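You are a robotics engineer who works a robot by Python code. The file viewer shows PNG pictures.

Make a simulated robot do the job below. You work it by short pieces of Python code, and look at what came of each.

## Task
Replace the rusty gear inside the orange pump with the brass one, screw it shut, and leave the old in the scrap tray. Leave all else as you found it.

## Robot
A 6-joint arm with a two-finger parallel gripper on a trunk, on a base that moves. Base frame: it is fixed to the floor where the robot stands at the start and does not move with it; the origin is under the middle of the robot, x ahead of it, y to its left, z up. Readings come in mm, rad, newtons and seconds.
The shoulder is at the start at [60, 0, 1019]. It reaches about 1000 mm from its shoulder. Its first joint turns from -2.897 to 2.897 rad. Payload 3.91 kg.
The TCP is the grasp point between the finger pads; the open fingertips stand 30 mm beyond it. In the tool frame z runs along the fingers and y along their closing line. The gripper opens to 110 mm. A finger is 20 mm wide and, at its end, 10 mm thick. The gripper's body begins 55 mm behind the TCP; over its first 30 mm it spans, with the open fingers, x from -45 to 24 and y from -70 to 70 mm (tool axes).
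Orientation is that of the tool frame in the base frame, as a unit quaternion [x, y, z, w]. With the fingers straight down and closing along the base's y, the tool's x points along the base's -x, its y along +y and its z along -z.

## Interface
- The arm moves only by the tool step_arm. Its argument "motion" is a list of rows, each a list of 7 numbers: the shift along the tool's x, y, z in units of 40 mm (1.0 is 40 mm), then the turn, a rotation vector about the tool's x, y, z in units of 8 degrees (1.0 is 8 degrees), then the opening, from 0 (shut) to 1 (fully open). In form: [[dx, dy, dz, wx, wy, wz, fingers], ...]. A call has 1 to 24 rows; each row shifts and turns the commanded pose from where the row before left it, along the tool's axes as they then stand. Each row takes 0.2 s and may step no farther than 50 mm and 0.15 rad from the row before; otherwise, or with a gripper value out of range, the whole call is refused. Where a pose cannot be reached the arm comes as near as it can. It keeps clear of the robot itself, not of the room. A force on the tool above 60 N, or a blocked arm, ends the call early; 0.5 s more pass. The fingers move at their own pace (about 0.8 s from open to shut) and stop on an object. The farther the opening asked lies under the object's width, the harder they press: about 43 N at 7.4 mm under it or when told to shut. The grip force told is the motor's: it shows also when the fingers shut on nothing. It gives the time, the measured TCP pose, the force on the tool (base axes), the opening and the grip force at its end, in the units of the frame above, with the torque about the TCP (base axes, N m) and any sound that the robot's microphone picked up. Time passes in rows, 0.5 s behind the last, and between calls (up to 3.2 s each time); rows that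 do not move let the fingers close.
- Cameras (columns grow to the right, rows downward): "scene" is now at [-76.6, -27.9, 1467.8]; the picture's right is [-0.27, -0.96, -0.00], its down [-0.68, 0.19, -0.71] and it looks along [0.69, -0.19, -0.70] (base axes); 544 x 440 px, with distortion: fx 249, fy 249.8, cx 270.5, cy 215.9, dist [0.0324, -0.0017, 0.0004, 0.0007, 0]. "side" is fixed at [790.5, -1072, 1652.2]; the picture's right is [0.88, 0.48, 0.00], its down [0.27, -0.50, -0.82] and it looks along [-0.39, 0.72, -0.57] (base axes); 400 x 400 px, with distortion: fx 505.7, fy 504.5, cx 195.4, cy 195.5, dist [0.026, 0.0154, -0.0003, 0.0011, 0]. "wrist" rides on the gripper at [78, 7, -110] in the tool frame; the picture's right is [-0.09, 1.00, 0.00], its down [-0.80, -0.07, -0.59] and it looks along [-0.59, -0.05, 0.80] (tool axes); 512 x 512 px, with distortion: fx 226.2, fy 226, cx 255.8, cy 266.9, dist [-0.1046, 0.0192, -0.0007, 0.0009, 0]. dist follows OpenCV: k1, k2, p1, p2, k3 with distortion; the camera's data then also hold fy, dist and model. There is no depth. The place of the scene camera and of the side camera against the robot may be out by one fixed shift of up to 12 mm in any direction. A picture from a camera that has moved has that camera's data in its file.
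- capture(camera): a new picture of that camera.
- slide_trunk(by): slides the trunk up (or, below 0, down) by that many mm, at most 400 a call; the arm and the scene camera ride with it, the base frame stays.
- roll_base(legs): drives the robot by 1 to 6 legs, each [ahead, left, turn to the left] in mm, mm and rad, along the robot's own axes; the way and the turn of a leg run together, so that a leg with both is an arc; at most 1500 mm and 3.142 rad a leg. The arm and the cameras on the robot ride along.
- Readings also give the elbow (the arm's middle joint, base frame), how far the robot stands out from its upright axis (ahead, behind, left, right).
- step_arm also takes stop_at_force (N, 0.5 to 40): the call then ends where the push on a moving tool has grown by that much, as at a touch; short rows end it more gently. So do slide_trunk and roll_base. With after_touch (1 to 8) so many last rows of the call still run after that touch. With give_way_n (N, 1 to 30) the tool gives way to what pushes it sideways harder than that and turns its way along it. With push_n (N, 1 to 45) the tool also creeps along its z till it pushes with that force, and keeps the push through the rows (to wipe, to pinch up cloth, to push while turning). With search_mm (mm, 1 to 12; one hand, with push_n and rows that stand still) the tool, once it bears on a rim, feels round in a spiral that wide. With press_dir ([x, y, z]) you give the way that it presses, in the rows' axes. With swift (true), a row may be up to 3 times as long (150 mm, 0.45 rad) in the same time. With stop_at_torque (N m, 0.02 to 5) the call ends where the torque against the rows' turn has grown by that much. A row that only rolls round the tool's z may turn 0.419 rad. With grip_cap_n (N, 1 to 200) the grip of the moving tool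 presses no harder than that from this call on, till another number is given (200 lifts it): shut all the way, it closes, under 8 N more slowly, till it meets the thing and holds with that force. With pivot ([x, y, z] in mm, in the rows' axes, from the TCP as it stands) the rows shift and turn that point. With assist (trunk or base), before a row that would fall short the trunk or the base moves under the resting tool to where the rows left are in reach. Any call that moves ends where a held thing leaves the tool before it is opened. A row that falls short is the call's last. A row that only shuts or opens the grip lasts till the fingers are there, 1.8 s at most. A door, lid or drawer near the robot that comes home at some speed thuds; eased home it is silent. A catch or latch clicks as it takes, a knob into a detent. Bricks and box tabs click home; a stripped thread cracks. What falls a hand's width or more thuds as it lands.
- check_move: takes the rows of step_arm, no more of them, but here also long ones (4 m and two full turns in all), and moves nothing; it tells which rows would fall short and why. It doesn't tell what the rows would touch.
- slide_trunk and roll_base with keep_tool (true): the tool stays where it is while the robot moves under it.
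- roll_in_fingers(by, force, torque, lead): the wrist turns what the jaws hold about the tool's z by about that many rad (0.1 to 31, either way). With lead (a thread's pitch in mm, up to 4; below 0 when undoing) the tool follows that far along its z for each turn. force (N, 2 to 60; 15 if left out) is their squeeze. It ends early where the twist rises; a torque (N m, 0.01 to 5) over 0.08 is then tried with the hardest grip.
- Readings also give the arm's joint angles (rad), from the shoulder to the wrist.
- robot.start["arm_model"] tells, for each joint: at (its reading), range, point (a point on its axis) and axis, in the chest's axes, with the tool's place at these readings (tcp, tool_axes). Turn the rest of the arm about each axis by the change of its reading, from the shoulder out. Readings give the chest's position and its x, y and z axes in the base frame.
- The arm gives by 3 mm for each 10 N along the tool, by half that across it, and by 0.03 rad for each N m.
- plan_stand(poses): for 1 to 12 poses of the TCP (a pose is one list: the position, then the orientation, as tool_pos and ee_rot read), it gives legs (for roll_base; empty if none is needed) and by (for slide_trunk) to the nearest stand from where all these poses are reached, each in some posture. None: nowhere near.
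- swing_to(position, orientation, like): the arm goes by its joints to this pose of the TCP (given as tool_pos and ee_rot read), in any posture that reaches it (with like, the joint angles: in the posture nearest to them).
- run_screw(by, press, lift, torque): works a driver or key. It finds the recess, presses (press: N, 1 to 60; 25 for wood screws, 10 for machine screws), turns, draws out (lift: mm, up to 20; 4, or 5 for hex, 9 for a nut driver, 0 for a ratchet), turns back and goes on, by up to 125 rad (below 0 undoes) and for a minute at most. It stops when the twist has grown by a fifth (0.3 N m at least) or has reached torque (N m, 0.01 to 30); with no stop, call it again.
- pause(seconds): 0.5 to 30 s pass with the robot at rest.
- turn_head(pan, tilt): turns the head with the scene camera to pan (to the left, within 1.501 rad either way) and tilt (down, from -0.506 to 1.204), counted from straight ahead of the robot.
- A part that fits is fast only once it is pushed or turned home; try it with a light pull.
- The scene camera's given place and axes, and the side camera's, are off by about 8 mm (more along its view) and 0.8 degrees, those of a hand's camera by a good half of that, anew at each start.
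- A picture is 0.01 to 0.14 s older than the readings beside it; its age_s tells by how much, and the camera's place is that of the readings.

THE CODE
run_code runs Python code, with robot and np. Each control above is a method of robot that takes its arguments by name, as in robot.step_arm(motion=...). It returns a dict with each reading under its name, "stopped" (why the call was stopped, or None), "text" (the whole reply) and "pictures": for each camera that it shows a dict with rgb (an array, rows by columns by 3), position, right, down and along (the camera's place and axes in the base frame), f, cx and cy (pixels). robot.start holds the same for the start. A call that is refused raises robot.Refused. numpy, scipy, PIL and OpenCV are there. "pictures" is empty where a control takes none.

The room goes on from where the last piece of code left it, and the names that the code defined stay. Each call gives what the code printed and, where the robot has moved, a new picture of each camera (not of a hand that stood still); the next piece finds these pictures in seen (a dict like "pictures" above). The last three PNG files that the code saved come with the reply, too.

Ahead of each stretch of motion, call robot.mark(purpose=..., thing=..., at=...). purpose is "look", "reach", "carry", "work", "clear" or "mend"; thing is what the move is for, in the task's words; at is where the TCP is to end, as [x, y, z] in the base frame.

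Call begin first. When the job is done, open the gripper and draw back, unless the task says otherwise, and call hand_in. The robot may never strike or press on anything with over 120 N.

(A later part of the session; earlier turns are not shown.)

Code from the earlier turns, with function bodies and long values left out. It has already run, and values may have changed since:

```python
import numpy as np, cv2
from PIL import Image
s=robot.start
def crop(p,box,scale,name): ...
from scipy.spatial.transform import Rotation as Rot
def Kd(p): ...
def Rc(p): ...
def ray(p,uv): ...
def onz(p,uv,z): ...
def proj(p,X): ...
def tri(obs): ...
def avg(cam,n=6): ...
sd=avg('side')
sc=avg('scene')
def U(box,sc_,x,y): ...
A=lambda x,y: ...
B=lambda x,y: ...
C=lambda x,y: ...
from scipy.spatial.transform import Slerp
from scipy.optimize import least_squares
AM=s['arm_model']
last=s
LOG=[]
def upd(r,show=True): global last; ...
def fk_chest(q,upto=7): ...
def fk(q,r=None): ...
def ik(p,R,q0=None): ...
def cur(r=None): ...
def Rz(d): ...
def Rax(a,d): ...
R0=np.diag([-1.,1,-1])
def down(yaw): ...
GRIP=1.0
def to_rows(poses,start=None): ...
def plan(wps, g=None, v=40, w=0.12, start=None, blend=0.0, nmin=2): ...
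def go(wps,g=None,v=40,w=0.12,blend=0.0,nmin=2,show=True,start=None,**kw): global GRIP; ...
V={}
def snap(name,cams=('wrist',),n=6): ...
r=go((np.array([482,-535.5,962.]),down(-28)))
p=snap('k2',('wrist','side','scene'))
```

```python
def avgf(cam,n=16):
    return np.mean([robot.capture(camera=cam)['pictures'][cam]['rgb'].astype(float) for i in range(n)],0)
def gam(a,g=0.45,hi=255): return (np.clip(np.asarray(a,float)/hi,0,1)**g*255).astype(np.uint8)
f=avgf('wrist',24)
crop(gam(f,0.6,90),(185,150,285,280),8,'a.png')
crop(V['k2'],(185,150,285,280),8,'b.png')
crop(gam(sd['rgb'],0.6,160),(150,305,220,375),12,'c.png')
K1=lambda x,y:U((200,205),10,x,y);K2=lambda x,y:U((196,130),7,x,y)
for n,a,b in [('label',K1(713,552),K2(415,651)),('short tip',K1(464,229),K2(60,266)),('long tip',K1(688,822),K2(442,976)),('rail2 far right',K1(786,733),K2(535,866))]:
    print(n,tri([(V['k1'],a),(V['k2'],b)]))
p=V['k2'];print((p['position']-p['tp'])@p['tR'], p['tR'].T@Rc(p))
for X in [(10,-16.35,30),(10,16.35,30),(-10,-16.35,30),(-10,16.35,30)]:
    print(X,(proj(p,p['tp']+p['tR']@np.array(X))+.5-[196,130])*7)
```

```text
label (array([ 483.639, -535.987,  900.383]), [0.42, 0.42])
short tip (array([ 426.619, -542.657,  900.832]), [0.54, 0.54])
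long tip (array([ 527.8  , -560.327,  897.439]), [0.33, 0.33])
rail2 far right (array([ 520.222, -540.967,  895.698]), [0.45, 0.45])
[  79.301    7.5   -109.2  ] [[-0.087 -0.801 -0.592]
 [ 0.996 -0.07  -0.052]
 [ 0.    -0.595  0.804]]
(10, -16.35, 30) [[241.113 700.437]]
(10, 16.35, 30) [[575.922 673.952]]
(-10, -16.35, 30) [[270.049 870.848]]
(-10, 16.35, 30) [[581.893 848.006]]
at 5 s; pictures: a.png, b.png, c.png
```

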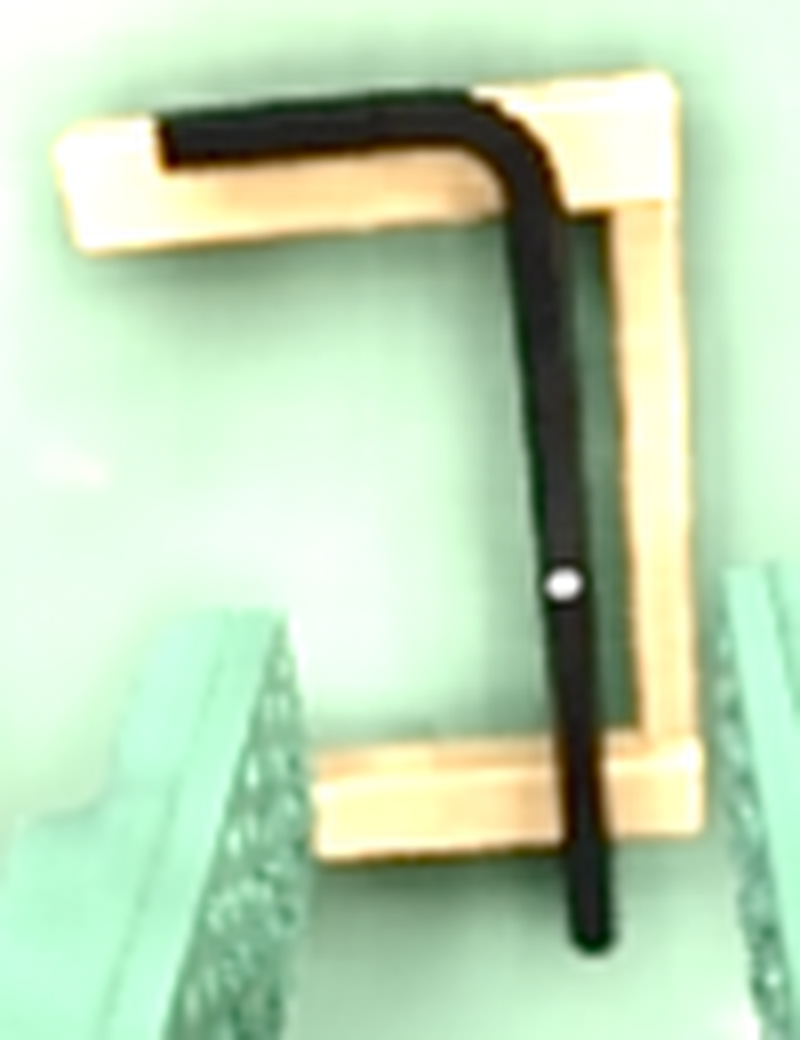

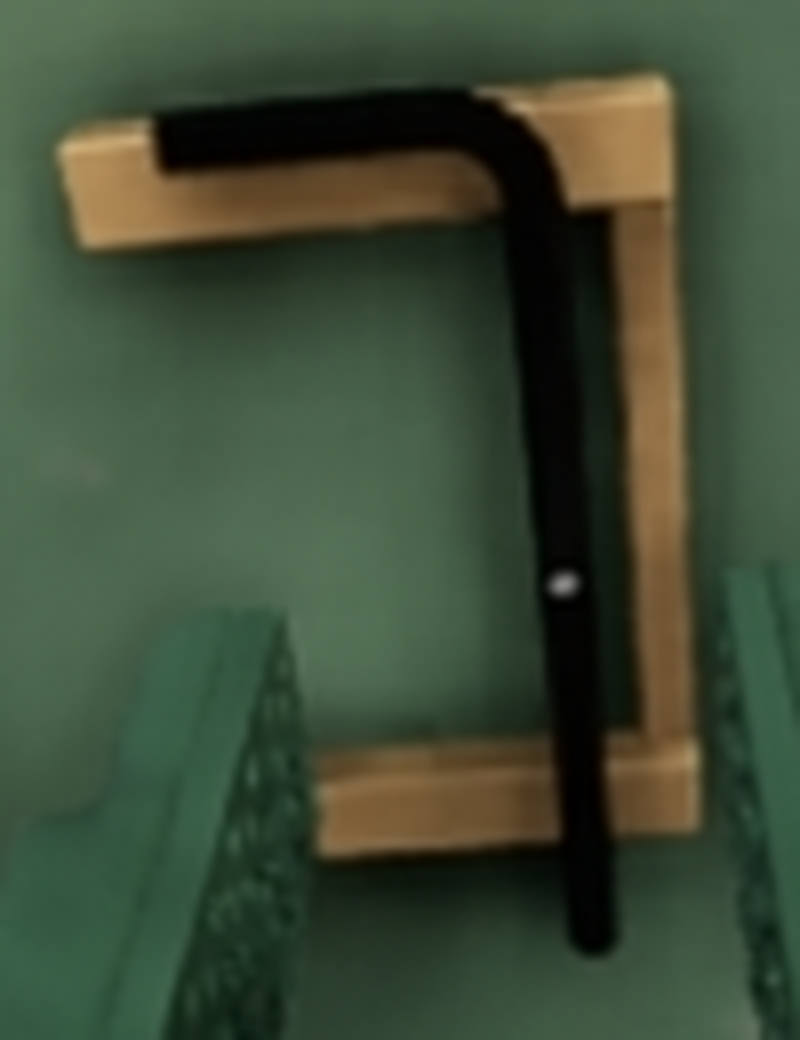

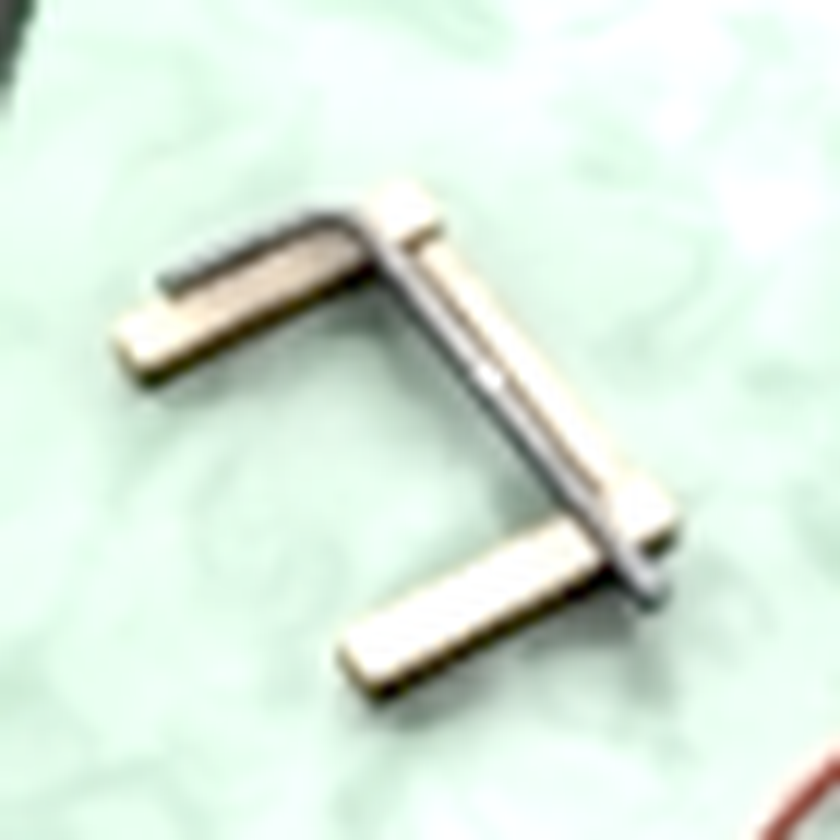

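```python
def panel(items,name,scale=8,cols=None):
    ims=[]
    for a,box in items:
        im=Image.fromarray(a['rgb'] if isinstance(a,dict) else a).crop(box);ims.append(im.resize((int(im.width*scale),int(im.height*scale)),Image.BICUBIC))
    cols=cols or len(ims);w=max(i.width for i in ims);h=max(i.height for i in ims)
    o=Image.new('RGB',(w*cols,h*int(np.ceil(len(ims)/cols))))
    for k,i in enumerate(ims): o.paste(i,(w*(k%cols),h*(k//cols)))
    o.save(name)
g0=gam(V['start']['rgb'],0.6,160);g1=gam(f,0.7,160);g2=gam(V['k1']['rgb'],0.7,160)
panel([(g0,(110,210,180,310)),(g0,(325,205,395,305))],'a.png')
panel([(g1,(170,210,240,320)),(g1,(260,210,330,320))],'b.png')
crop(gam(V['k2_side']['rgb'],0.6,200),(140,255,230,345),11,'c.png')
```

```text
at 5 s; pictures: a.png, b.png, c.png
```

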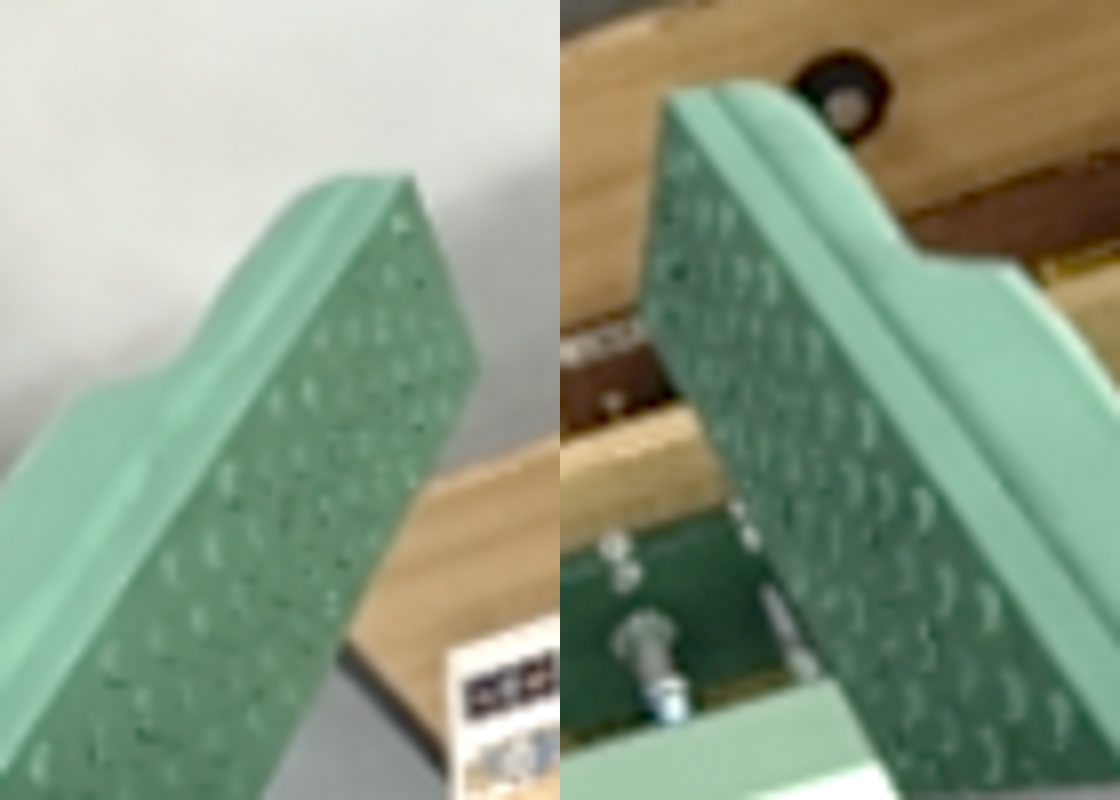

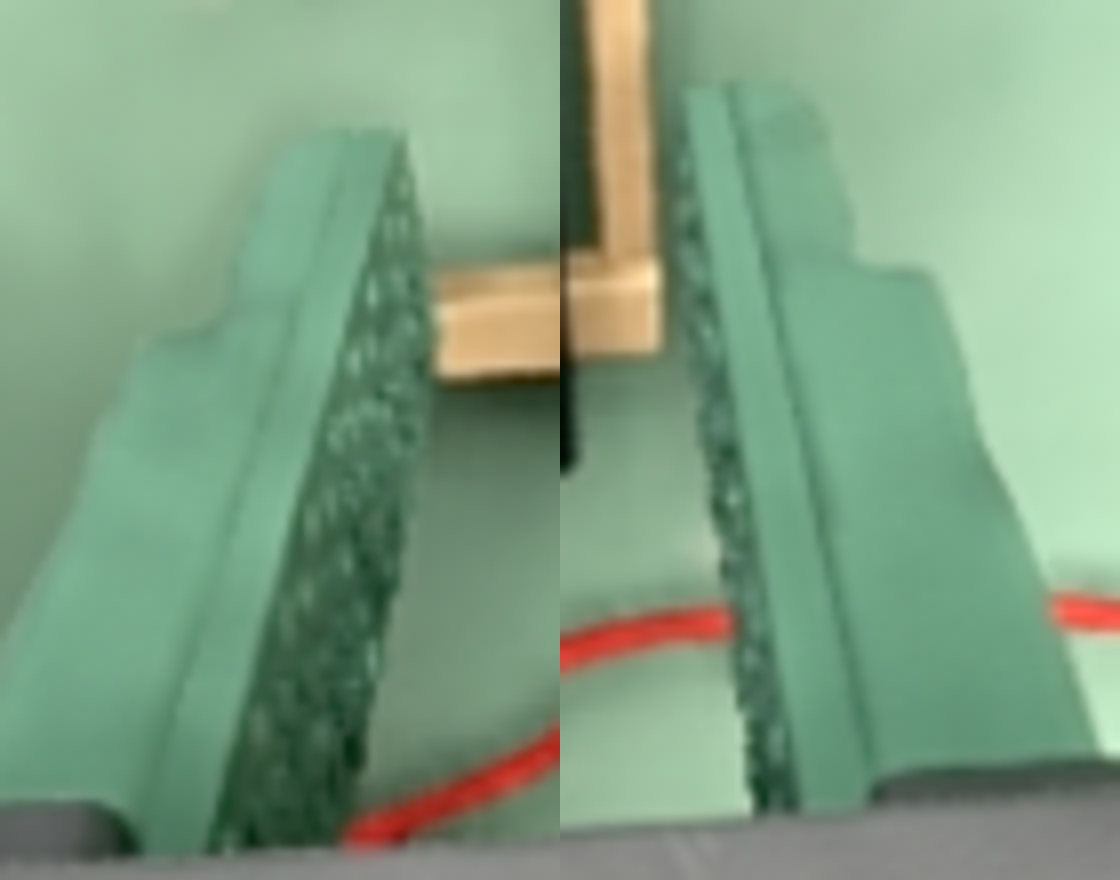

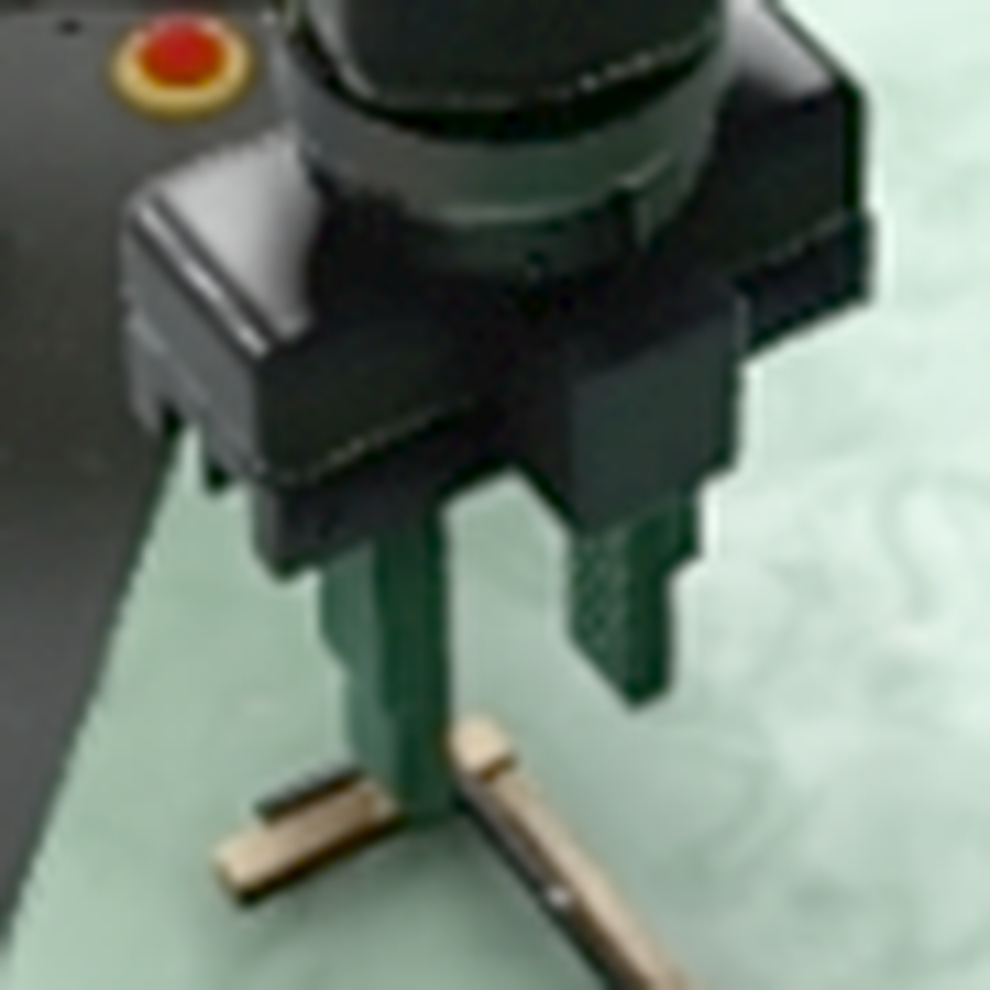

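```python
p=V['k2'];c_nom=(p['position']-p['tp'])@p['tR'];R_nom=p['tR'].T@Rc(p)
for n in ('start','k1','k2'):
    p=V[n];print((p['position']-p['tp'])@p['tR'],Rot.from_matrix(R_nom.T@p['tR'].T@Rc(p)).as_rotvec())
print(robot.capture(camera='wrist')['text'])
WK={k:V['k2'][k] for k in('f','fy','cx','cy','dist')}
def mkcam(base,pos,R):
    d=dict(base);d['position']=np.array(pos);d['right'],d['down'],d['along']=R.T;return d
L0=lambda x,y:U((110,210),8,x,y);R0_=lambda x,y:U((325,205),8,x-560,y);L1=lambda x,y:U((170,210),8,x,y);R1=lambda x,y:U((260,210),8,x-560,y)
FP=[(1,-1,109.9,L0(411,175)),(-1,-1,109.9,L0(482,368)),(1,1,109.9,R0_(665,92)),(-1,1,109.9,R0_(640,305)),(1,-1,32.7,L1(403,128)),(1,1,32.7,R1(683,88))]
FL=[(1,-1,109.9,L0(10,755)),(-1,-1,109.9,L0(265,797)),(1,1,109.9,R0_(1110,750)),(-1,1,109.9,R0_(838,685)),(1,-1,32.7,L1(207,845)),(-1,-1,32.7,L1(358,790)),(1,1,32.7,R1(803,805)),(-1,1,32.7,R1(754,805))]
def fres(x):
    cam=mkcam(WK,c_nom+x[:3],Rot.from_rotvec(x[3:6]).as_matrix()@R_nom);res=[]
    for sx,sy,g,uv in FP: res+=list(proj(cam,[sx*x[7],sy*(g/2+x[6]),30])[0]-uv)
    for sx,sy,g,uv in FL:
        o,v=ray(cam,uv);n=np.cross(v,[0,0,1]);n/=np.linalg.norm(n);res.append((np.array([sx*x[7],sy*(g/2+x[6]),0])-o)@n*2.3)
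    return np.array(res)
for hw in (0.01,3):
    o=least_squares(lambda x:np.r_[fres(x)/0.4,x[:3]/8,x[3:6]/0.008,x[6]/3,(x[7]-10)/hw],[0,0,0,0,0,0,0,10]);print(o.x,c_nom+o.x[:3],fres(o.x))
```

```text
[  76.5      7.221 -110.386] [-0.    -0.002  0.002]
[  77.688    8.069 -111.   ] [-0.     0.001 -0.   ]
[  79.301    7.5   -109.2  ] [-0. -0.  0.]
taken
[-8.255  3.023 11.951 -0.002 -0.01   0.002  0.774  9.996] [ 71.046  10.522 -97.249] [-0.207 -0.781  0.379  0.748  0.064 -0.302 -0.376  0.959 -0.235 -0.494 -0.063 -0.155  0.06   0.355  0.418 -0.538 -0.329  0.015 -0.514  0.91 ]
[-8.74   2.995 12.073 -0.002 -0.008  0.002  0.641  9.62 ] [ 70.562  10.494 -97.127] [-0.028 -0.425  0.214  0.233 -0.018  0.036 -0.306  0.35   0.007 -0.151 -0.2    0.209  0.365 -0.357  0.264  0.086  0.027 -0.14  -0.731  0.825]
at 5 s; pictures: none, as the robot has not moved
```

```python
c_w=np.array([70.8,10.5,-97.2]);R_w=Rot.from_rotvec([-0.002,-0.009,0.002]).as_matrix()@R_nom
def wc(p,tp=None,tR=None):
    tp=p['tp'] if tp is None else tp;tR=p['tR'] if tR is None else tR
    return mkcam(p,tp+tR@c_w,tR@R_w)
TC=lambda:mkcam(WK,c_w,R_w)
V['start_side']=dict(sd,tp=V['start']['tp'],tR=V['start']['tR'],gap=109.9);V['start_scene']=dict(sc,tp=V['start']['tp'],tR=V['start']['tR'],gap=109.9)
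from PIL import ImageDraw
def over(p,lines,box,scale,name=None,g=0.7,hi=220,pts=(),img=None):
    im=Image.fromarray(gam(p['rgb'] if img is None else img,g,hi)).crop(box);im=im.resize((int(im.width*scale),int(im.height*scale)),Image.BICUBIC);d=ImageDraw.Draw(im)
    for l in lines:
        uv=(proj(p,l)+.5-box[:2])*scale;d.line([tuple(x) for x in uv],fill=(255,0,255),width=1)
    for X in pts:
        u,v=(proj(p,X)[0]+.5-box[:2])*scale;d.line([u-5,v,u+5,v],fill=(0,255,255));d.line([u,v-5,u,v+5],fill=(0,255,255))
    if name: im.save(name)
    return im
def hcat(ims,name,cols=None):
    cols=cols or len(ims);w=max(i.width for i in ims);h=max(i.height for i in ims)
    o=Image.new('RGB',(w*cols,h*int(np.ceil(len(ims)/cols))))
    for k,i in enumerate(ims): o.paste(i,(w*(k%cols),h*(k//cols)))
    o.save(name)
def pads(p):
    return [np.array([[10,sy*p['gap']/2,-20],[10,sy*p['gap']/2,30],[-10,sy*p['gap']/2,30],[-10,sy*p['gap']/2,-20]])@p['tR'].T+p['tp'] for sy in(1,-1)]
for cam,nm in(('side','a.png'),('scene','b.png')):
    ims=[]
    for n in('start','k1','k2'):
        p=V[n+'_'+cam];u,v=proj(p,p['tp']+p['tR']@[0,0,25])[0].astype(int);print(cam,n,u-25,v-25)
        ims.append(over(p,pads(p),(u-25,v-25,u+25,v+25),10))
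    hcat(ims,nm)
```

```text
side start 9 162
side k1 125 244
side k2 163 298
scene start 448 260
scene k1 363 162
scene k2 345 162
at 5 s; pictures: a.png, b.png
```

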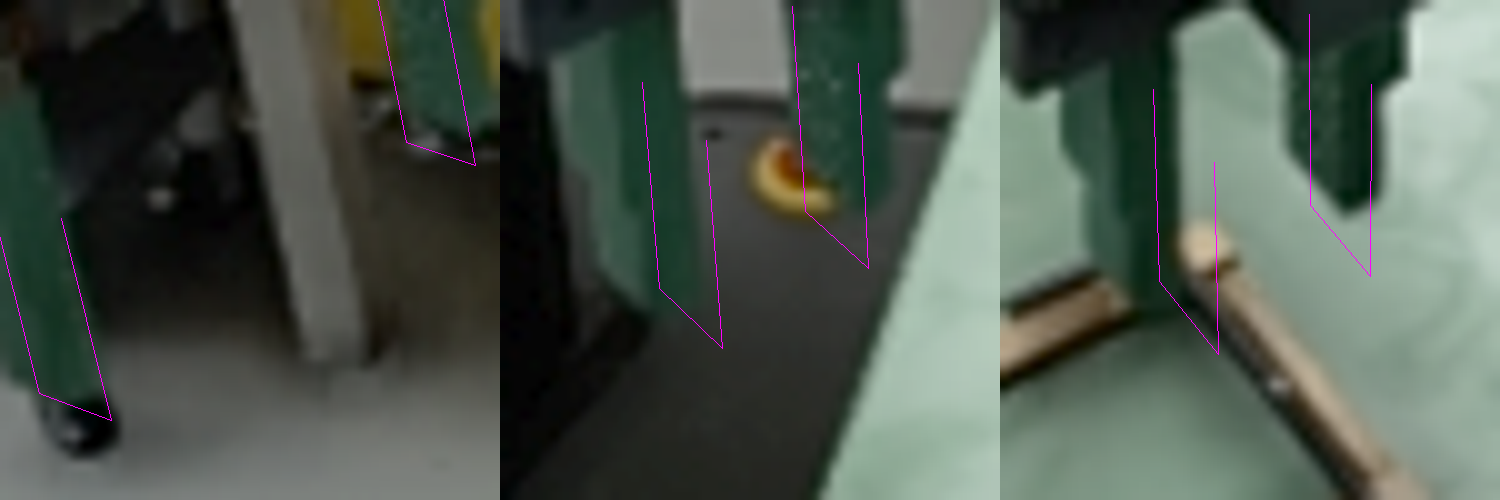

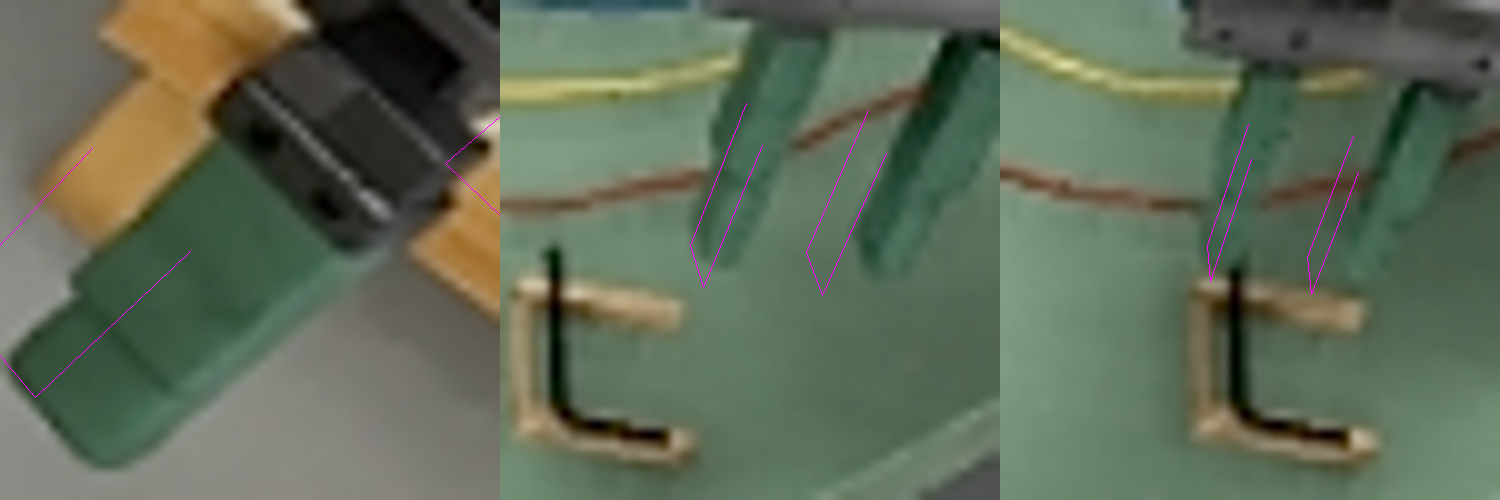

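```python
def tip(n,sx,sy): p=V[n];return p['tp']+p['tR']@[10*sx,sy*(p['gap']/2+.7),30]
w1,w2=wc(V['k1']),wc(V['k2']);KB=lambda x,y:U((185,150),8,x,y)
KP={}
for n,a,b in [('label',K1(713,552),K2(415,651)),('short',K1(464,229),K2(60,266)),('long',K1(688,818),K2(442,970)),('r2fr',K1(786,733),K2(535,866)),('r1fl',K1(386,291),KB(84,251)),('r1nl',K1(381,205),KB(62,148))]:
    KP[n],e=tri([(w1,a),(w2,b)]);print(n,KP[n],e)
side_known=[(tip('k2',-1,1),U((163,298),10,348,217)),(tip('k2',1,1),U((163,298),10,287,152)),(tip('k2',-1,-1),U((163,298),10,185,300)),(tip('k1',-1,1),U((125,244),10,352,224)),(tip('k1',-1,-1),U((125,244),10,198,305)),(tip('start',1,1),U((9,162),10,400,115)),(tip('start',-1,1),U((9,162),10,466,138)),(KP['label'],A(488,378)),(KP['short'],A(163,288)),(KP['long'],A(655,598))]
scene_known=[(tip('k1',1,-1),U((363,162),10,372,278)),(tip('k1',1,1),U((363,162),10,238,270)),(tip('k2',1,-1),U((345,162),10,352,280)),(V['start']['tp']+V['start']['tR']@[10,56,30],U((448,260),10,120,475)),(KP['short'],B(475,492)),(KP['long'],B(290,185))]
E=lambda x,y:U((210,190),14,x,y)
com={'tcorner':((538/2.5-.5,330/2.5-.5),(178/2-.5,766/2-.5)),'s2':(C(726,162),E(350,381)),'hole':(C(705,305),E(597,288)),'shaft':(C(720,194),E(462,315)),'boltBL':(C(588,233),E(345,668)),'boltBR':(C(845,264),E(208,462)),'covBL':(C(630,146),E(375,497)),'covBR':(C(828,162),E(256,343))}
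def camx(b,x): return mkcam(b,b['position']+x[:3],Rot.from_rotvec(x[3:6]).as_matrix()@Rc(b))
def bres(x):
    a,b=camx(sd,x[:6]),camx(sc,x[6:12]);res=[]
    for X,uv in side_known: res+=list(proj(a,X)[0]-uv)
    for X,uv in scene_known: res+=list(proj(b,X)[0]-uv)
    for n,(ua,ub) in com.items():
        X,_=tri([(a,ua),(b,ub)]);res+=list(proj(a,X)[0]-ua)+list(proj(b,X)[0]-ub)
    return np.array(res)
sg=np.array([15]*3+[.014]*3+[15]*3+[.014]*3)
o=least_squares(lambda x:np.r_[bres(x)/.6,x/sg],np.zeros(12),x_scale=sg);print(o.x,bres(o.x));XS,XC=o.x[:6],o.x[6:]
SD,SC=camx(sd,XS),camx(sc,XC)
for n,(ua,ub) in com.items(): print(n,tri([(SD,ua),(SC,ub)]))
print('key in tool frame')
for n,uv,z in [('label',KB(563,584),888),('long axis near',KB(540,260),886),('long axis far',KB(592,900),886),('left edge',KB(518,360),886),('right edge',KB(578,360),886),('short ax',KB(160,143),886),('short ax',KB(440,120),886),('bar in',KB(620,400),878),('bar out',KB(686,400),878),('rail1 end',KB(672,198),883),('rail2 end',KB(698,755),883)]:
    X=onz(w2,uv,z);print(n,X,(X-V['k2']['tp'])@V['k2']['tR'])
```

```text
label [ 496.162 -538.857  883.433] [0.13, 0.13]
short [ 437.139 -544.978  885.428] [0.03, 0.03]
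long [ 540.38  -563.345  881.202] [0.26, 0.26]
r2fr [ 534.814 -544.487  877.419] [0.14, 0.14]
r1fl [ 441.015 -558.089  883.51 ] [0.17, 0.17]
r1nl [ 432.678 -554.816  878.108] [0.25, 0.25]
[  1.31  -19.832  42.854  -0.023  -0.018  -0.017  19.281 -13.176 -16.969   0.001   0.011   0.012] [-1.181 -1.992 -0.891 -2.262  0.109 -2.311 -0.42  -0.336  0.526 -0.254 -0.196  0.222  0.056  0.244  0.858  2.538  0.2    0.128  1.534  3.524  0.013  0.399
  0.51   0.235 -0.183 -0.066 -0.244 -0.59   0.668  0.653  0.543  0.894  0.745 -0.547  1.251  0.952 -0.261  0.19  -0.208 -0.192 -0.243  0.165 -0.178 -0.162
 -0.538  0.383 -0.415 -0.383 -0.199  0.131 -0.162 -0.142 -0.004  0.003 -0.003 -0.003 -0.661  0.458 -0.539 -0.487 -0.398  0.303 -0.316 -0.296]
tcorner (array([153.51 , 277.564, 851.194]), [3.12, 3.12])
s2 (array([466.767, -69.05 , 928.79 ]), [0.83, 0.83])
hole (array([ 483.376, -125.359,  926.486]), [0.73, 0.73])
shaft (array([473.404, -94.046, 936.432]), [1.66, 1.66])
boltBL (array([427.28 , -57.411, 884.458]), [0.63, 0.63])
boltBR (array([493.073, -37.482, 884.638]), [0.01, 0.01])
covBL (array([439.27 , -68.407, 923.266]), [2.08, 2.08])
covBR (array([488.092, -51.359, 924.4  ]), [1.29, 1.29])
key in tool frame
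label [ 494.384 -537.706  888.   ] [-11.992   2.775  74.6  ]
long axis near [ 465.691 -521.451  886.   ] [20.976  3.583 76.6  ]
long axis far [ 531.283 -557.885  886.   ] [-54.046   2.375  76.6  ]
left edge [ 472.63  -528.664  886.   ] [11.455  0.493 76.6  ]
right edge [ 475.853 -523.769  886.   ] [10.921  6.33  76.6  ]
short ax [ 437.213 -544.516  886.   ] [ 35.217 -30.183  76.6  ]
short ax [ 449.999 -521.943  886.   ] [34.582 -4.248 76.6  ]
bar in [ 484.14  -523.924  878.   ] [ 3.54 10.1  84.6 ]
bar out [ 487.875 -518.203  878.   ] [ 2.943 16.906 84.6  ]
rail1 end [ 468.341 -508.236  883.   ] [24.869 16.487 79.6  ]
rail2 end [ 522.647 -537.927  883.   ] [-37.021  15.905  79.6  ]
at 5 s; pictures: none, as the robot has not moved
```

```python
# general bundle: points, three cameras, per-view pose noise
OBS=[]  # (point, view, uv)
for n,a,b in [('label',K1(713,552),K2(415,651)),('short',K1(464,229),K2(60,266)),('long',K1(688,812),K2(442,962)),('r2fr',K1(786,733),K2(535,866)),('r1fl',K1(386,291),KB(84,251))]:
    OBS+=[(n,'k1',a),(n,'k2',b)]
OBS+=[('label','side',A(488,378)),('short','side',A(163,288)),('long','side',A(655,598)),('short','scene',B(475,492)),('long','scene',B(290,188)),('r2fr','side',A(680,515)),('r1fl','side',A(143,368))]
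for n,(ua,ub) in com.items(): OBS+=[(n,'side',ua),(n,'scene',ub)]
TOBS=[('side','k2',(-10,17,30),side_known[0][1]),('side','k2',(10,17,30),side_known[1][1]),('side','k2',(-10,-17,30),side_known[2][1]),('side','k1',(-10,17,30),side_known[3][1]),('side','k1',(-10,-17,30),side_known[4][1]),('side','start',(10,55.7,30),side_known[5][1]),('side','start',(-10,55.7,30),side_known[6][1]),
('scene','k1',(10,-17,30),scene_known[0][1]),('scene','k1',(10,17,30),scene_known[1][1]),('scene','k2',(10,-17,30),scene_known[2][1]),('scene','start',(10,56,30),scene_known[3][1])]
CONS=[lambda P:(P['label'][2]-P['short'][2]-2.5)/.3,lambda P:(P['long'][2]-P['short'][2])/.3,lambda P:(P['r2fr'][2]-P['short'][2]+2.5)/.4,lambda P:(P['r1fl'][2]-P['short'][2]+2.5)/.4,lambda P:(P['covBL'][2]-P['covBR'][2])/.3]
def bundle(verbose=True):
    global c_w,R_w,SD,SC,PT
    names=sorted({o[0] for o in OBS});views=sorted({o[1] for o in OBS if o[1] not in('side','scene')}|{t[1] for t in TOBS})
    def cams(x):
        cw=c_nom+x[:3];Rw=Rot.from_rotvec(x[3:6]).as_matrix()@R_nom
        d={'side':camx(sd,x[8:14]),'scene':camx(sc,x[14:20])};ps={}
        for i,v in enumerate(views):
            e=x[20+6*i:26+6*i];tp=V[v]['tp']+e[:3];tR=Rot.from_rotvec(e[3:]).as_matrix()@V[v]['tR'];ps[v]=(tp,tR);d[v]=mkcam(WK,tp+tR@cw,tR@Rw)
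        return d,ps,cw,Rw
    n0=20+6*len(views);x0=np.zeros(n0+3*len(names));x0[:3]=c_w-c_nom;x0[7]=10
    d,_,_,_=cams(x0)
    for i,n in enumerate(names): x0[n0+3*i:n0+3*i+3]=tri([(d[v],uv) for m,v,uv in OBS if m==n])[0]
    sg=np.array([8]*3+[.008]*3+[1,.4]+([15]*3+[.014]*3)*2+([.7]*3+[.0015]*3)*len(views));mu=np.zeros(n0);mu[7]=10
    def res(x):
        d,ps,_,_=cams(x);P={n:x[n0+3*i:n0+3*i+3] for i,n in enumerate(names)};r=[]
        for n,v,uv in OBS: r+=list((proj(d[v],P[n])[0]-uv)/(.4 if v not in('side','scene') else .6))
        for c,v,X,uv in TOBS: r+=list((proj(d[c],ps[v][0]+ps[v][1]@np.array(X))[0]-uv)/.8)
        return np.r_[r,[c(P) for c in CONS],fres(x[:8])/.4,(x[:n0]-mu)/sg]
    o=least_squares(res,x0,x_scale=np.r_[sg,np.ones(3*len(names))*5],loss='soft_l1',f_scale=2);x=o.x
    sdv=np.sqrt(np.diag(np.linalg.inv(o.jac.T@o.jac)));d,ps,c_w,R_w=cams(x);SD=dict(d['side']);SC=dict(d['scene'])
    PT={n:x[n0+3*i:n0+3*i+3] for i,n in enumerate(names)}
    for v in views: V[v]['bp'],V[v]['bR']=ps[v]
    print('cw',c_w,x[3:8],sdv[:6],'cost',o.cost,len(o.fun)-len(x));print('side',x[8:14],'scene',x[14:20])
    if verbose:
        for i,n in enumerate(names): print(n,PT[n],sdv[n0+3*i:n0+3*i+3])
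        for i,v in enumerate(views): print(v,x[20+6*i:26+6*i])
    for i,(n,v,uv) in enumerate(OBS):
        if np.abs(o.fun[2*i:2*i+2]).max()>2.5: print('big',n,v,o.fun[2*i:2*i+2])
bundle()
w2=wc(V['k2']);zk=PT['short'][2]
for n,uv,z in [('label',KB(563,584),2.5),('long axis near',KB(540,260),0),('long axis far',KB(592,900),0),('left edge',KB(518,360),0),('right edge',KB(578,360),0),('short ax',KB(160,143),0),('short ax',KB(440,120),0),('bar in',KB(620,400),-7),('bar out',KB(686,400),-7),('rail1 end',KB(672,198),-2.5),('rail2 end',KB(698,755),-2.5)]:
    X=onz(w2,uv,zk+z);print(n,X,(X-V['k2']['tp'])@V['k2']['tR'])
```

```text
cw [ 70.812  10.372 -97.138] [-0.003 -0.009  0.001  0.696  9.653] [0.399 0.291 0.569 0.002 0.003 0.002] cost 19.724723378985104 74
side [  9.75  -11.013  -1.162   0.001   0.002  -0.004] scene [ 20.32  -10.292 -23.325  -0.011   0.011   0.013]
boltBL [415.459 -60.698 892.432] [3.104 3.324 3.808]
boltBR [479.505 -41.271 892.33 ] [3.339 3.44  4.02 ]
covBL [427.923 -71.267 929.849] [3.029 3.3   3.562]
covBR [475.582 -54.302 929.864] [3.173 3.358 3.564]
hole [ 472.309 -127.245  931.29 ] [2.82  3.075 3.359]
label [ 490.878 -536.155  893.934] [0.937 0.682 1.166]
long [ 531.892 -558.748  891.459] [1.105 0.776 1.161]
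r1fl [ 439.7   -556.06   888.906] [0.806 0.705 1.177]
r2fr [ 526.973 -541.263  888.929] [1.083 0.732 1.183]
s2 [454.958 -71.787 934.373] [3.028 3.289 3.657]
shaft [462.141 -96.25  941.375] [2.922 3.21  3.509]
short [ 435.84  -543.209  891.433] [0.791 0.662 1.142]
tcorner [144.42  258.398 874.373] [3.772 6.231 6.797]
k1 [ 0.809  0.024  0.254  0.    -0.001  0.   ]
k2 [-0.859 -0.147 -0.16  -0.     0.     0.   ]
start [-0.025  0.167 -0.049  0.     0.     0.   ]
label [ 492.039 -536.058  893.933] [-9.147  3.123 68.667]
long axis near [ 464.47  -520.477  891.433] [22.512  3.867 71.167]
long axis far [ 528.02  -555.735  891.433] [-50.155   2.733  71.167]
left edge [ 471.194 -527.459  891.433] [13.29   0.88  71.167]
right edge [ 474.314 -522.717  891.433] [12.774  6.532 71.167]
short ax [ 436.9   -542.816  891.433] [ 36.294 -28.831  71.167]
short ax [ 449.272 -520.959  891.433] [35.687 -3.723 71.167]
bar in [ 482.103 -522.727  884.433] [ 5.9   10.196 78.167]
bar out [ 485.705 -517.209  884.433] [ 5.325 16.76  78.167]
rail1 end [ 466.935 -507.639  888.933] [26.39  16.351 73.667]
rail2 end [ 519.429 -536.304  888.933] [-33.418  15.819  73.667]
at 5 s; pictures: none, as the robot has not moved
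```

```python
CMD=[V['k2']['bp'].copy(),V['k2']['bR'].copy()]
OFFS=[]
c_rep=np.array([77.9,7.4,-110.1])
def meas():
    # mean of the two noisy pose readings (tool and hand camera)
    p,R=cur();w=robot.capture(camera='wrist')['pictures']['wrist']
    return (p+w['position']-R@c_rep)/2,R
def run(poses,show=True,**kw):
    global GRIP
    rows=to_rows(poses,tuple(CMD));k=int(np.ceil(len(rows)/24));m=int(np.ceil(len(rows)/k))
    for i in range(0,len(rows),m):
        r=upd(robot.step_arm(motion=rows[i:i+m],**kw),show)
        if r['stopped']: break
    GRIP=poses[-1][2];mp,mR=meas()
    if r['stopped'] or 'push_n' in kw or 'give_way_n' in kw: CMD[:]=[mp,mR];OFFS.clear();print('   meas',mp)
    else:
        CMD[:]=[poses[-1][0].copy(),poses[-1][1].copy()]
        if show: print('   meas-cmd',mp-CMD[0],np.degrees(Rot.from_matrix(mR@CMD[1].T).as_rotvec()))
    OFFS.append(mp-CMD[0])
    return r
def go(wps,g=None,v=40,w=0.12,blend=0.0,nmin=2,show=True,**kw):
    if isinstance(wps,tuple): wps=[wps]
    return run(plan(wps,g,v,w,start=tuple(CMD),blend=blend,nmin=nmin),show,**kw)
def upd(r,show=True):
    global last
    last=r; LOG.append({k:v for k,v in r.items() if k!='pictures'})
    if show:
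        print('t',r['time'],'pos',r['tool_pos'],'F',r['contact_force'],'M',r['moment'],'gap',r['finger_gap'],'grip',r['grasp_force'],'STOP',r['stopped'])
        print('   j',r['joint angles'],'trunk',r['trunk travel left (down, up)'],{k:v for k,v in r.items() if k not in s and k!='pictures'})
    return r
def snap(name,cams=('wrist',),n=8):
    mp,mR=meas()
    for c in cams:
        p=avg(c,n);p['tp'],p['tR']=mp,mR;p['cmd']=(CMD[0].copy(),CMD[1].copy());p['gap']=last['finger_gap'];p['q']=last['joint angles'];V[name if c=='wrist' else name+'_'+c]=p
    return V.get(name)
ALL=('wrist','side','scene')
Z=np.array([0,0,1.])
el=Rz(-29)@[1,0,0];eu=Rz(-29)@[0,1,0];G=np.array([486.5,-533.8,891.4])
def Rk(th):
    z=-np.sin(np.radians(th))*eu-np.cos(np.radians(th))*Z;x=-el;return np.array([x,np.cross(z,x),z]).T
R=Rk(8)
r=go([(G-R@[0,0,55],R),(G-R@[0,0,38],R)],g=9/110,v=12,blend=.7)
p=snap('k3',ALL);w=wc(p)
keyl=[np.array([G+52*el,G-40*el,G-40*el-33*eu])]
over(w,keyl+pads(p),(170,110,330,300),6,'a.png');over(mkcam(V['k3_side'],SD['position'],Rc(SD)),keyl+pads(p),(150,300,225,375),12,'b.png')
```

```text
t 5.8 pos [490.5, -527.8, 927.8] F [-1.0, 0.3, 0.0] M [-0.02, 0.02, 0.02] gap 9.2 grip 0.1 STOP None
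   j [0.75, 1.012, 0.0, 0.894, -0.148, 1.199, -0.199] trunk [-434.0, 106.0] {"joints allow a turn about the tool's z of": [3.142, -2.793]}
   meas-cmd [ 1.811  1.087 -0.851] [-0.168  0.011  0.319]
at 6 s; pictures: scene, wrist, side, a.png, b.png
```

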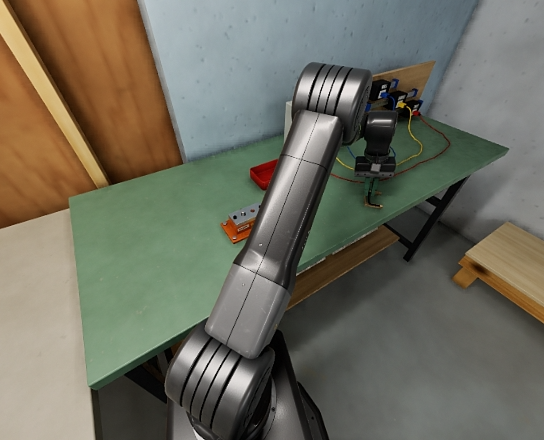

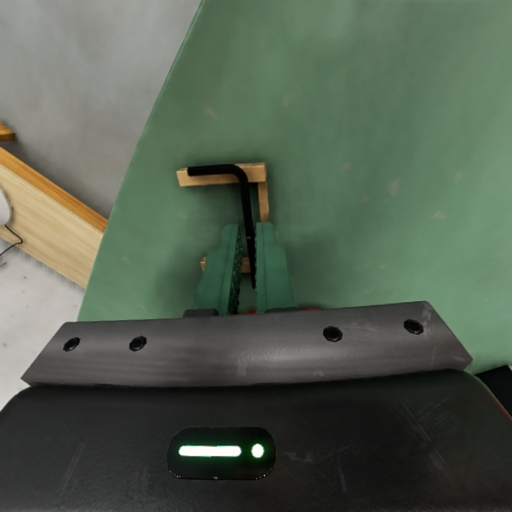

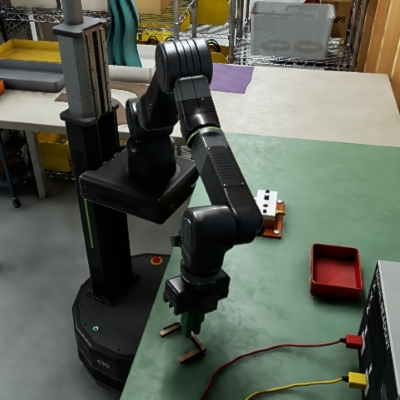

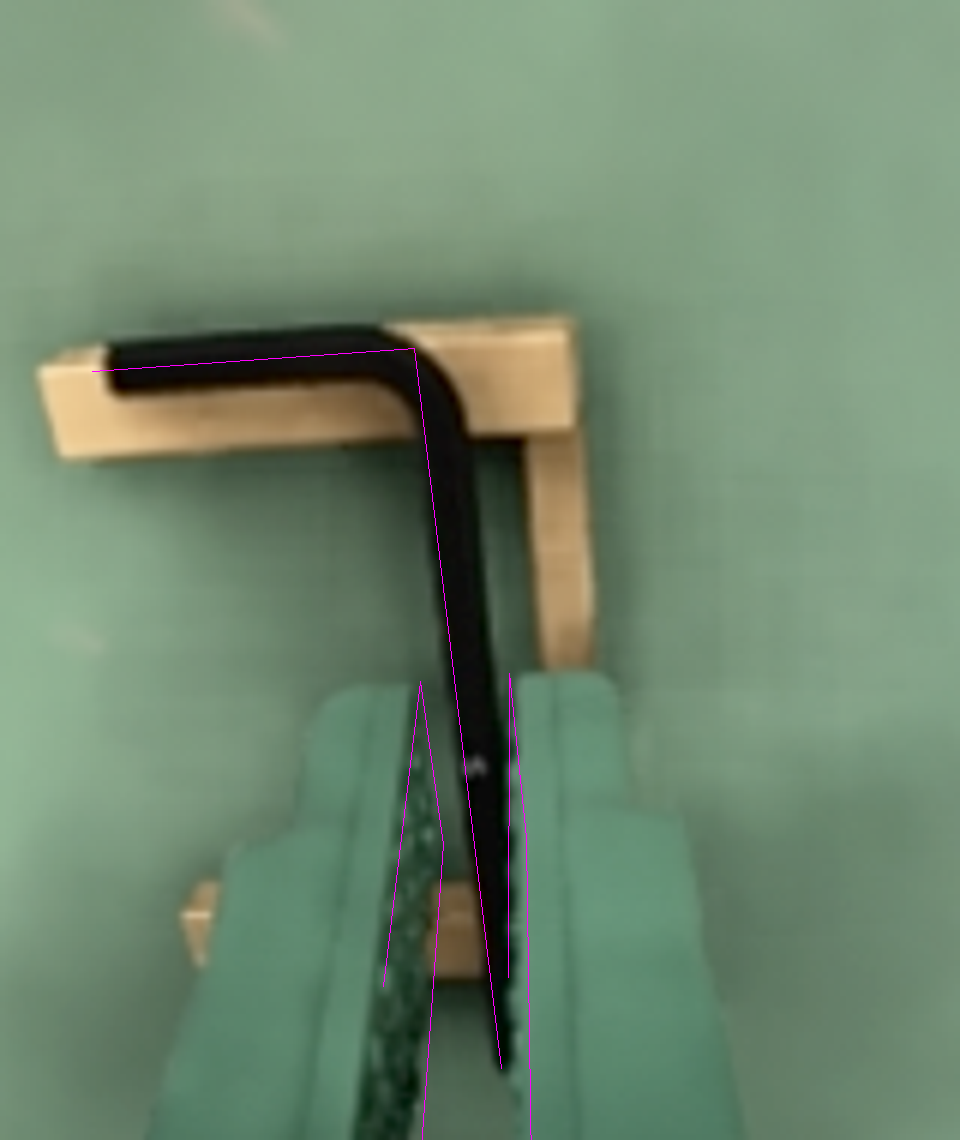

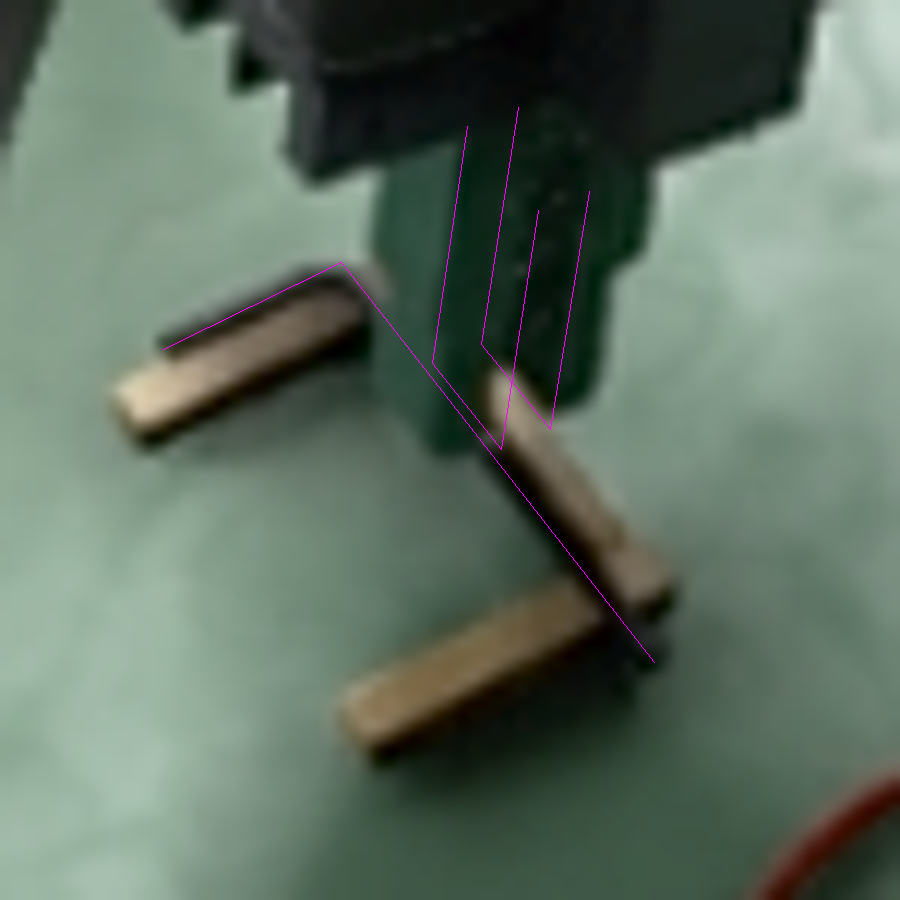

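```python
K3=lambda x,y:U((170,110),6,x,y)
OBS+=[('label','k3',K3(476,766)),('short','k3',K3(108,369)),('r1fl','k3',K3(59,459)),('r1fr','k3',K3(579,427)),('r1fr','k2',KB(674,199)),('r1nl','k3',K3(39,370)),('r1nl','k2',KB(61,148)),('r1nr','k3',K3(572,330)),('r1nr','k2',KB(668,87))]
CONS+=[(lambda n:lambda P:(P[n][2]-P['r1fl'][2])/.3)(n) for n in('r1fr','r1nl','r1nr')]
V['k3']['tp']=V['k3']['cmd'][0]*.7+V['k3']['tp']*.3
bundle()
p=V['k3']
for n in('label','long','short'): print(n,(PT[n]-p['bp'])@p['bR'])
print(p['bp']-p['cmd'][0],Rot.from_matrix(p['bR']@p['cmd'][1].T).as_rotvec())
print(fk(last['joint angles'])[0]-CMD[0],[fk(l['joint angles'],l)[0]-l['tool_pos'] for l in LOG])
```

```text
cw [ 70.743  10.338 -97.158] [-0.003 -0.009  0.001  0.683  9.649] [0.388 0.286 0.557 0.002 0.003 0.002] cost 22.215049214112835 86
side [  9.44  -10.156  -2.105   0.001   0.002  -0.003] scene [ 20.421 -10.525 -23.638  -0.011   0.012   0.013]
boltBL [414.912 -60.876 892.567] [3.026 3.268 3.782]
boltBR [478.884 -41.45  892.454] [3.242 3.376 3.995]
covBL [427.377 -71.426 929.933] [2.95  3.252 3.542]
covBR [474.98  -54.468 929.948] [3.079 3.302 3.545]
hole [ 471.743 -127.339  931.358] [2.728 3.032 3.341]
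label [ 490.422 -535.749  894.006] [0.725 0.588 1.015]
long [ 531.451 -558.393  891.55 ] [0.902 0.707 1.013]
r1fl [ 439.245 -555.754  888.945] [0.606 0.634 1.02 ]
r1fr [ 465.774 -507.196  888.923] [0.65  0.534 1.065]
r1nl [ 431.132 -551.037  888.918] [0.612 0.646 1.057]
r1nr [ 457.425 -502.696  888.933] [0.63  0.529 1.065]
r2fr [ 526.544 -540.926  889.019] [0.885 0.659 1.039]
s2 [454.386 -71.939 934.45 ] [2.941 3.238 3.639]
shaft [461.574 -96.376 941.439] [2.833 3.164 3.492]
short [ 435.425 -543.025  891.529] [0.596 0.583 0.988]
tcorner [144.033 257.753 874.69 ] [3.741 6.059 6.736]
k1 [ 0.574  0.173  0.208  0.    -0.001  0.   ]
k2 [-1.176  0.141 -0.157  0.     0.    -0.   ]
k3 [ 0.354 -0.454  0.042 -0.    -0.     0.   ]
start [-0.03   0.164 -0.047  0.     0.     0.   ]
label [-3.448 -0.443 35.235]
long [-50.307  -0.264  37.756]
short [ 41.316 -32.542  42.272]
[ 0.898 -0.128 -0.213] [-0.003  0.     0.006]
[ 1.073  2.502 -0.557] [array([1.243, 2.407, 1.576]), array([0.018, 1.207, 0.123]), array([-0.363,  1.127,  0.673])]
at 6 s; pictures: none, as the robot has not moved
```

```python
G0=G.copy();G=CMD[0]+CMD[1]@[0,-0.4,37.7]
def kp(uo,ho,th,dl=0,g=9.2):
    R=Rk(th);return (G+uo*eu+ho*Z+dl*el-R@[0,g/2+10,30],R)
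wps=[kp(13.9,-5.3,8),kp(5,-5.5,14,1.5),kp(1,-10.0,30,2)]
robot.mark(purpose='reach',thing='hex key',at=list(wps[-1][0]))
r=go(wps,v=4,w=0.05,stop_at_force=4)
p=snap('k4',ALL);w=wc(p,*CMD)
over(w,[],(150,110,330,320),5,'a.png');over(mkcam(V['k4_side'],SD['position'],Rc(SD)),[],(150,300,225,375),12,'b.png')
```

```text
t 8.5 pos [489.3, -530.9, 914.5] F [-0.1, 0.6, -0.7] M [0.04, 0.01, -0.01] gap 9.2 grip 0.0 STOP None
   j [0.661, 1.026, 0.0, 1.066, -0.606, 1.045, 0.148] trunk [-434.0, 106.0] {"joints allow a turn about the tool's z of": [2.793, -3.142]}
   meas-cmd [0.712 1.369 0.233] [ 0.085 -0.026  0.347]
at 9 s; pictures: scene, wrist, side, a.png, b.png
```

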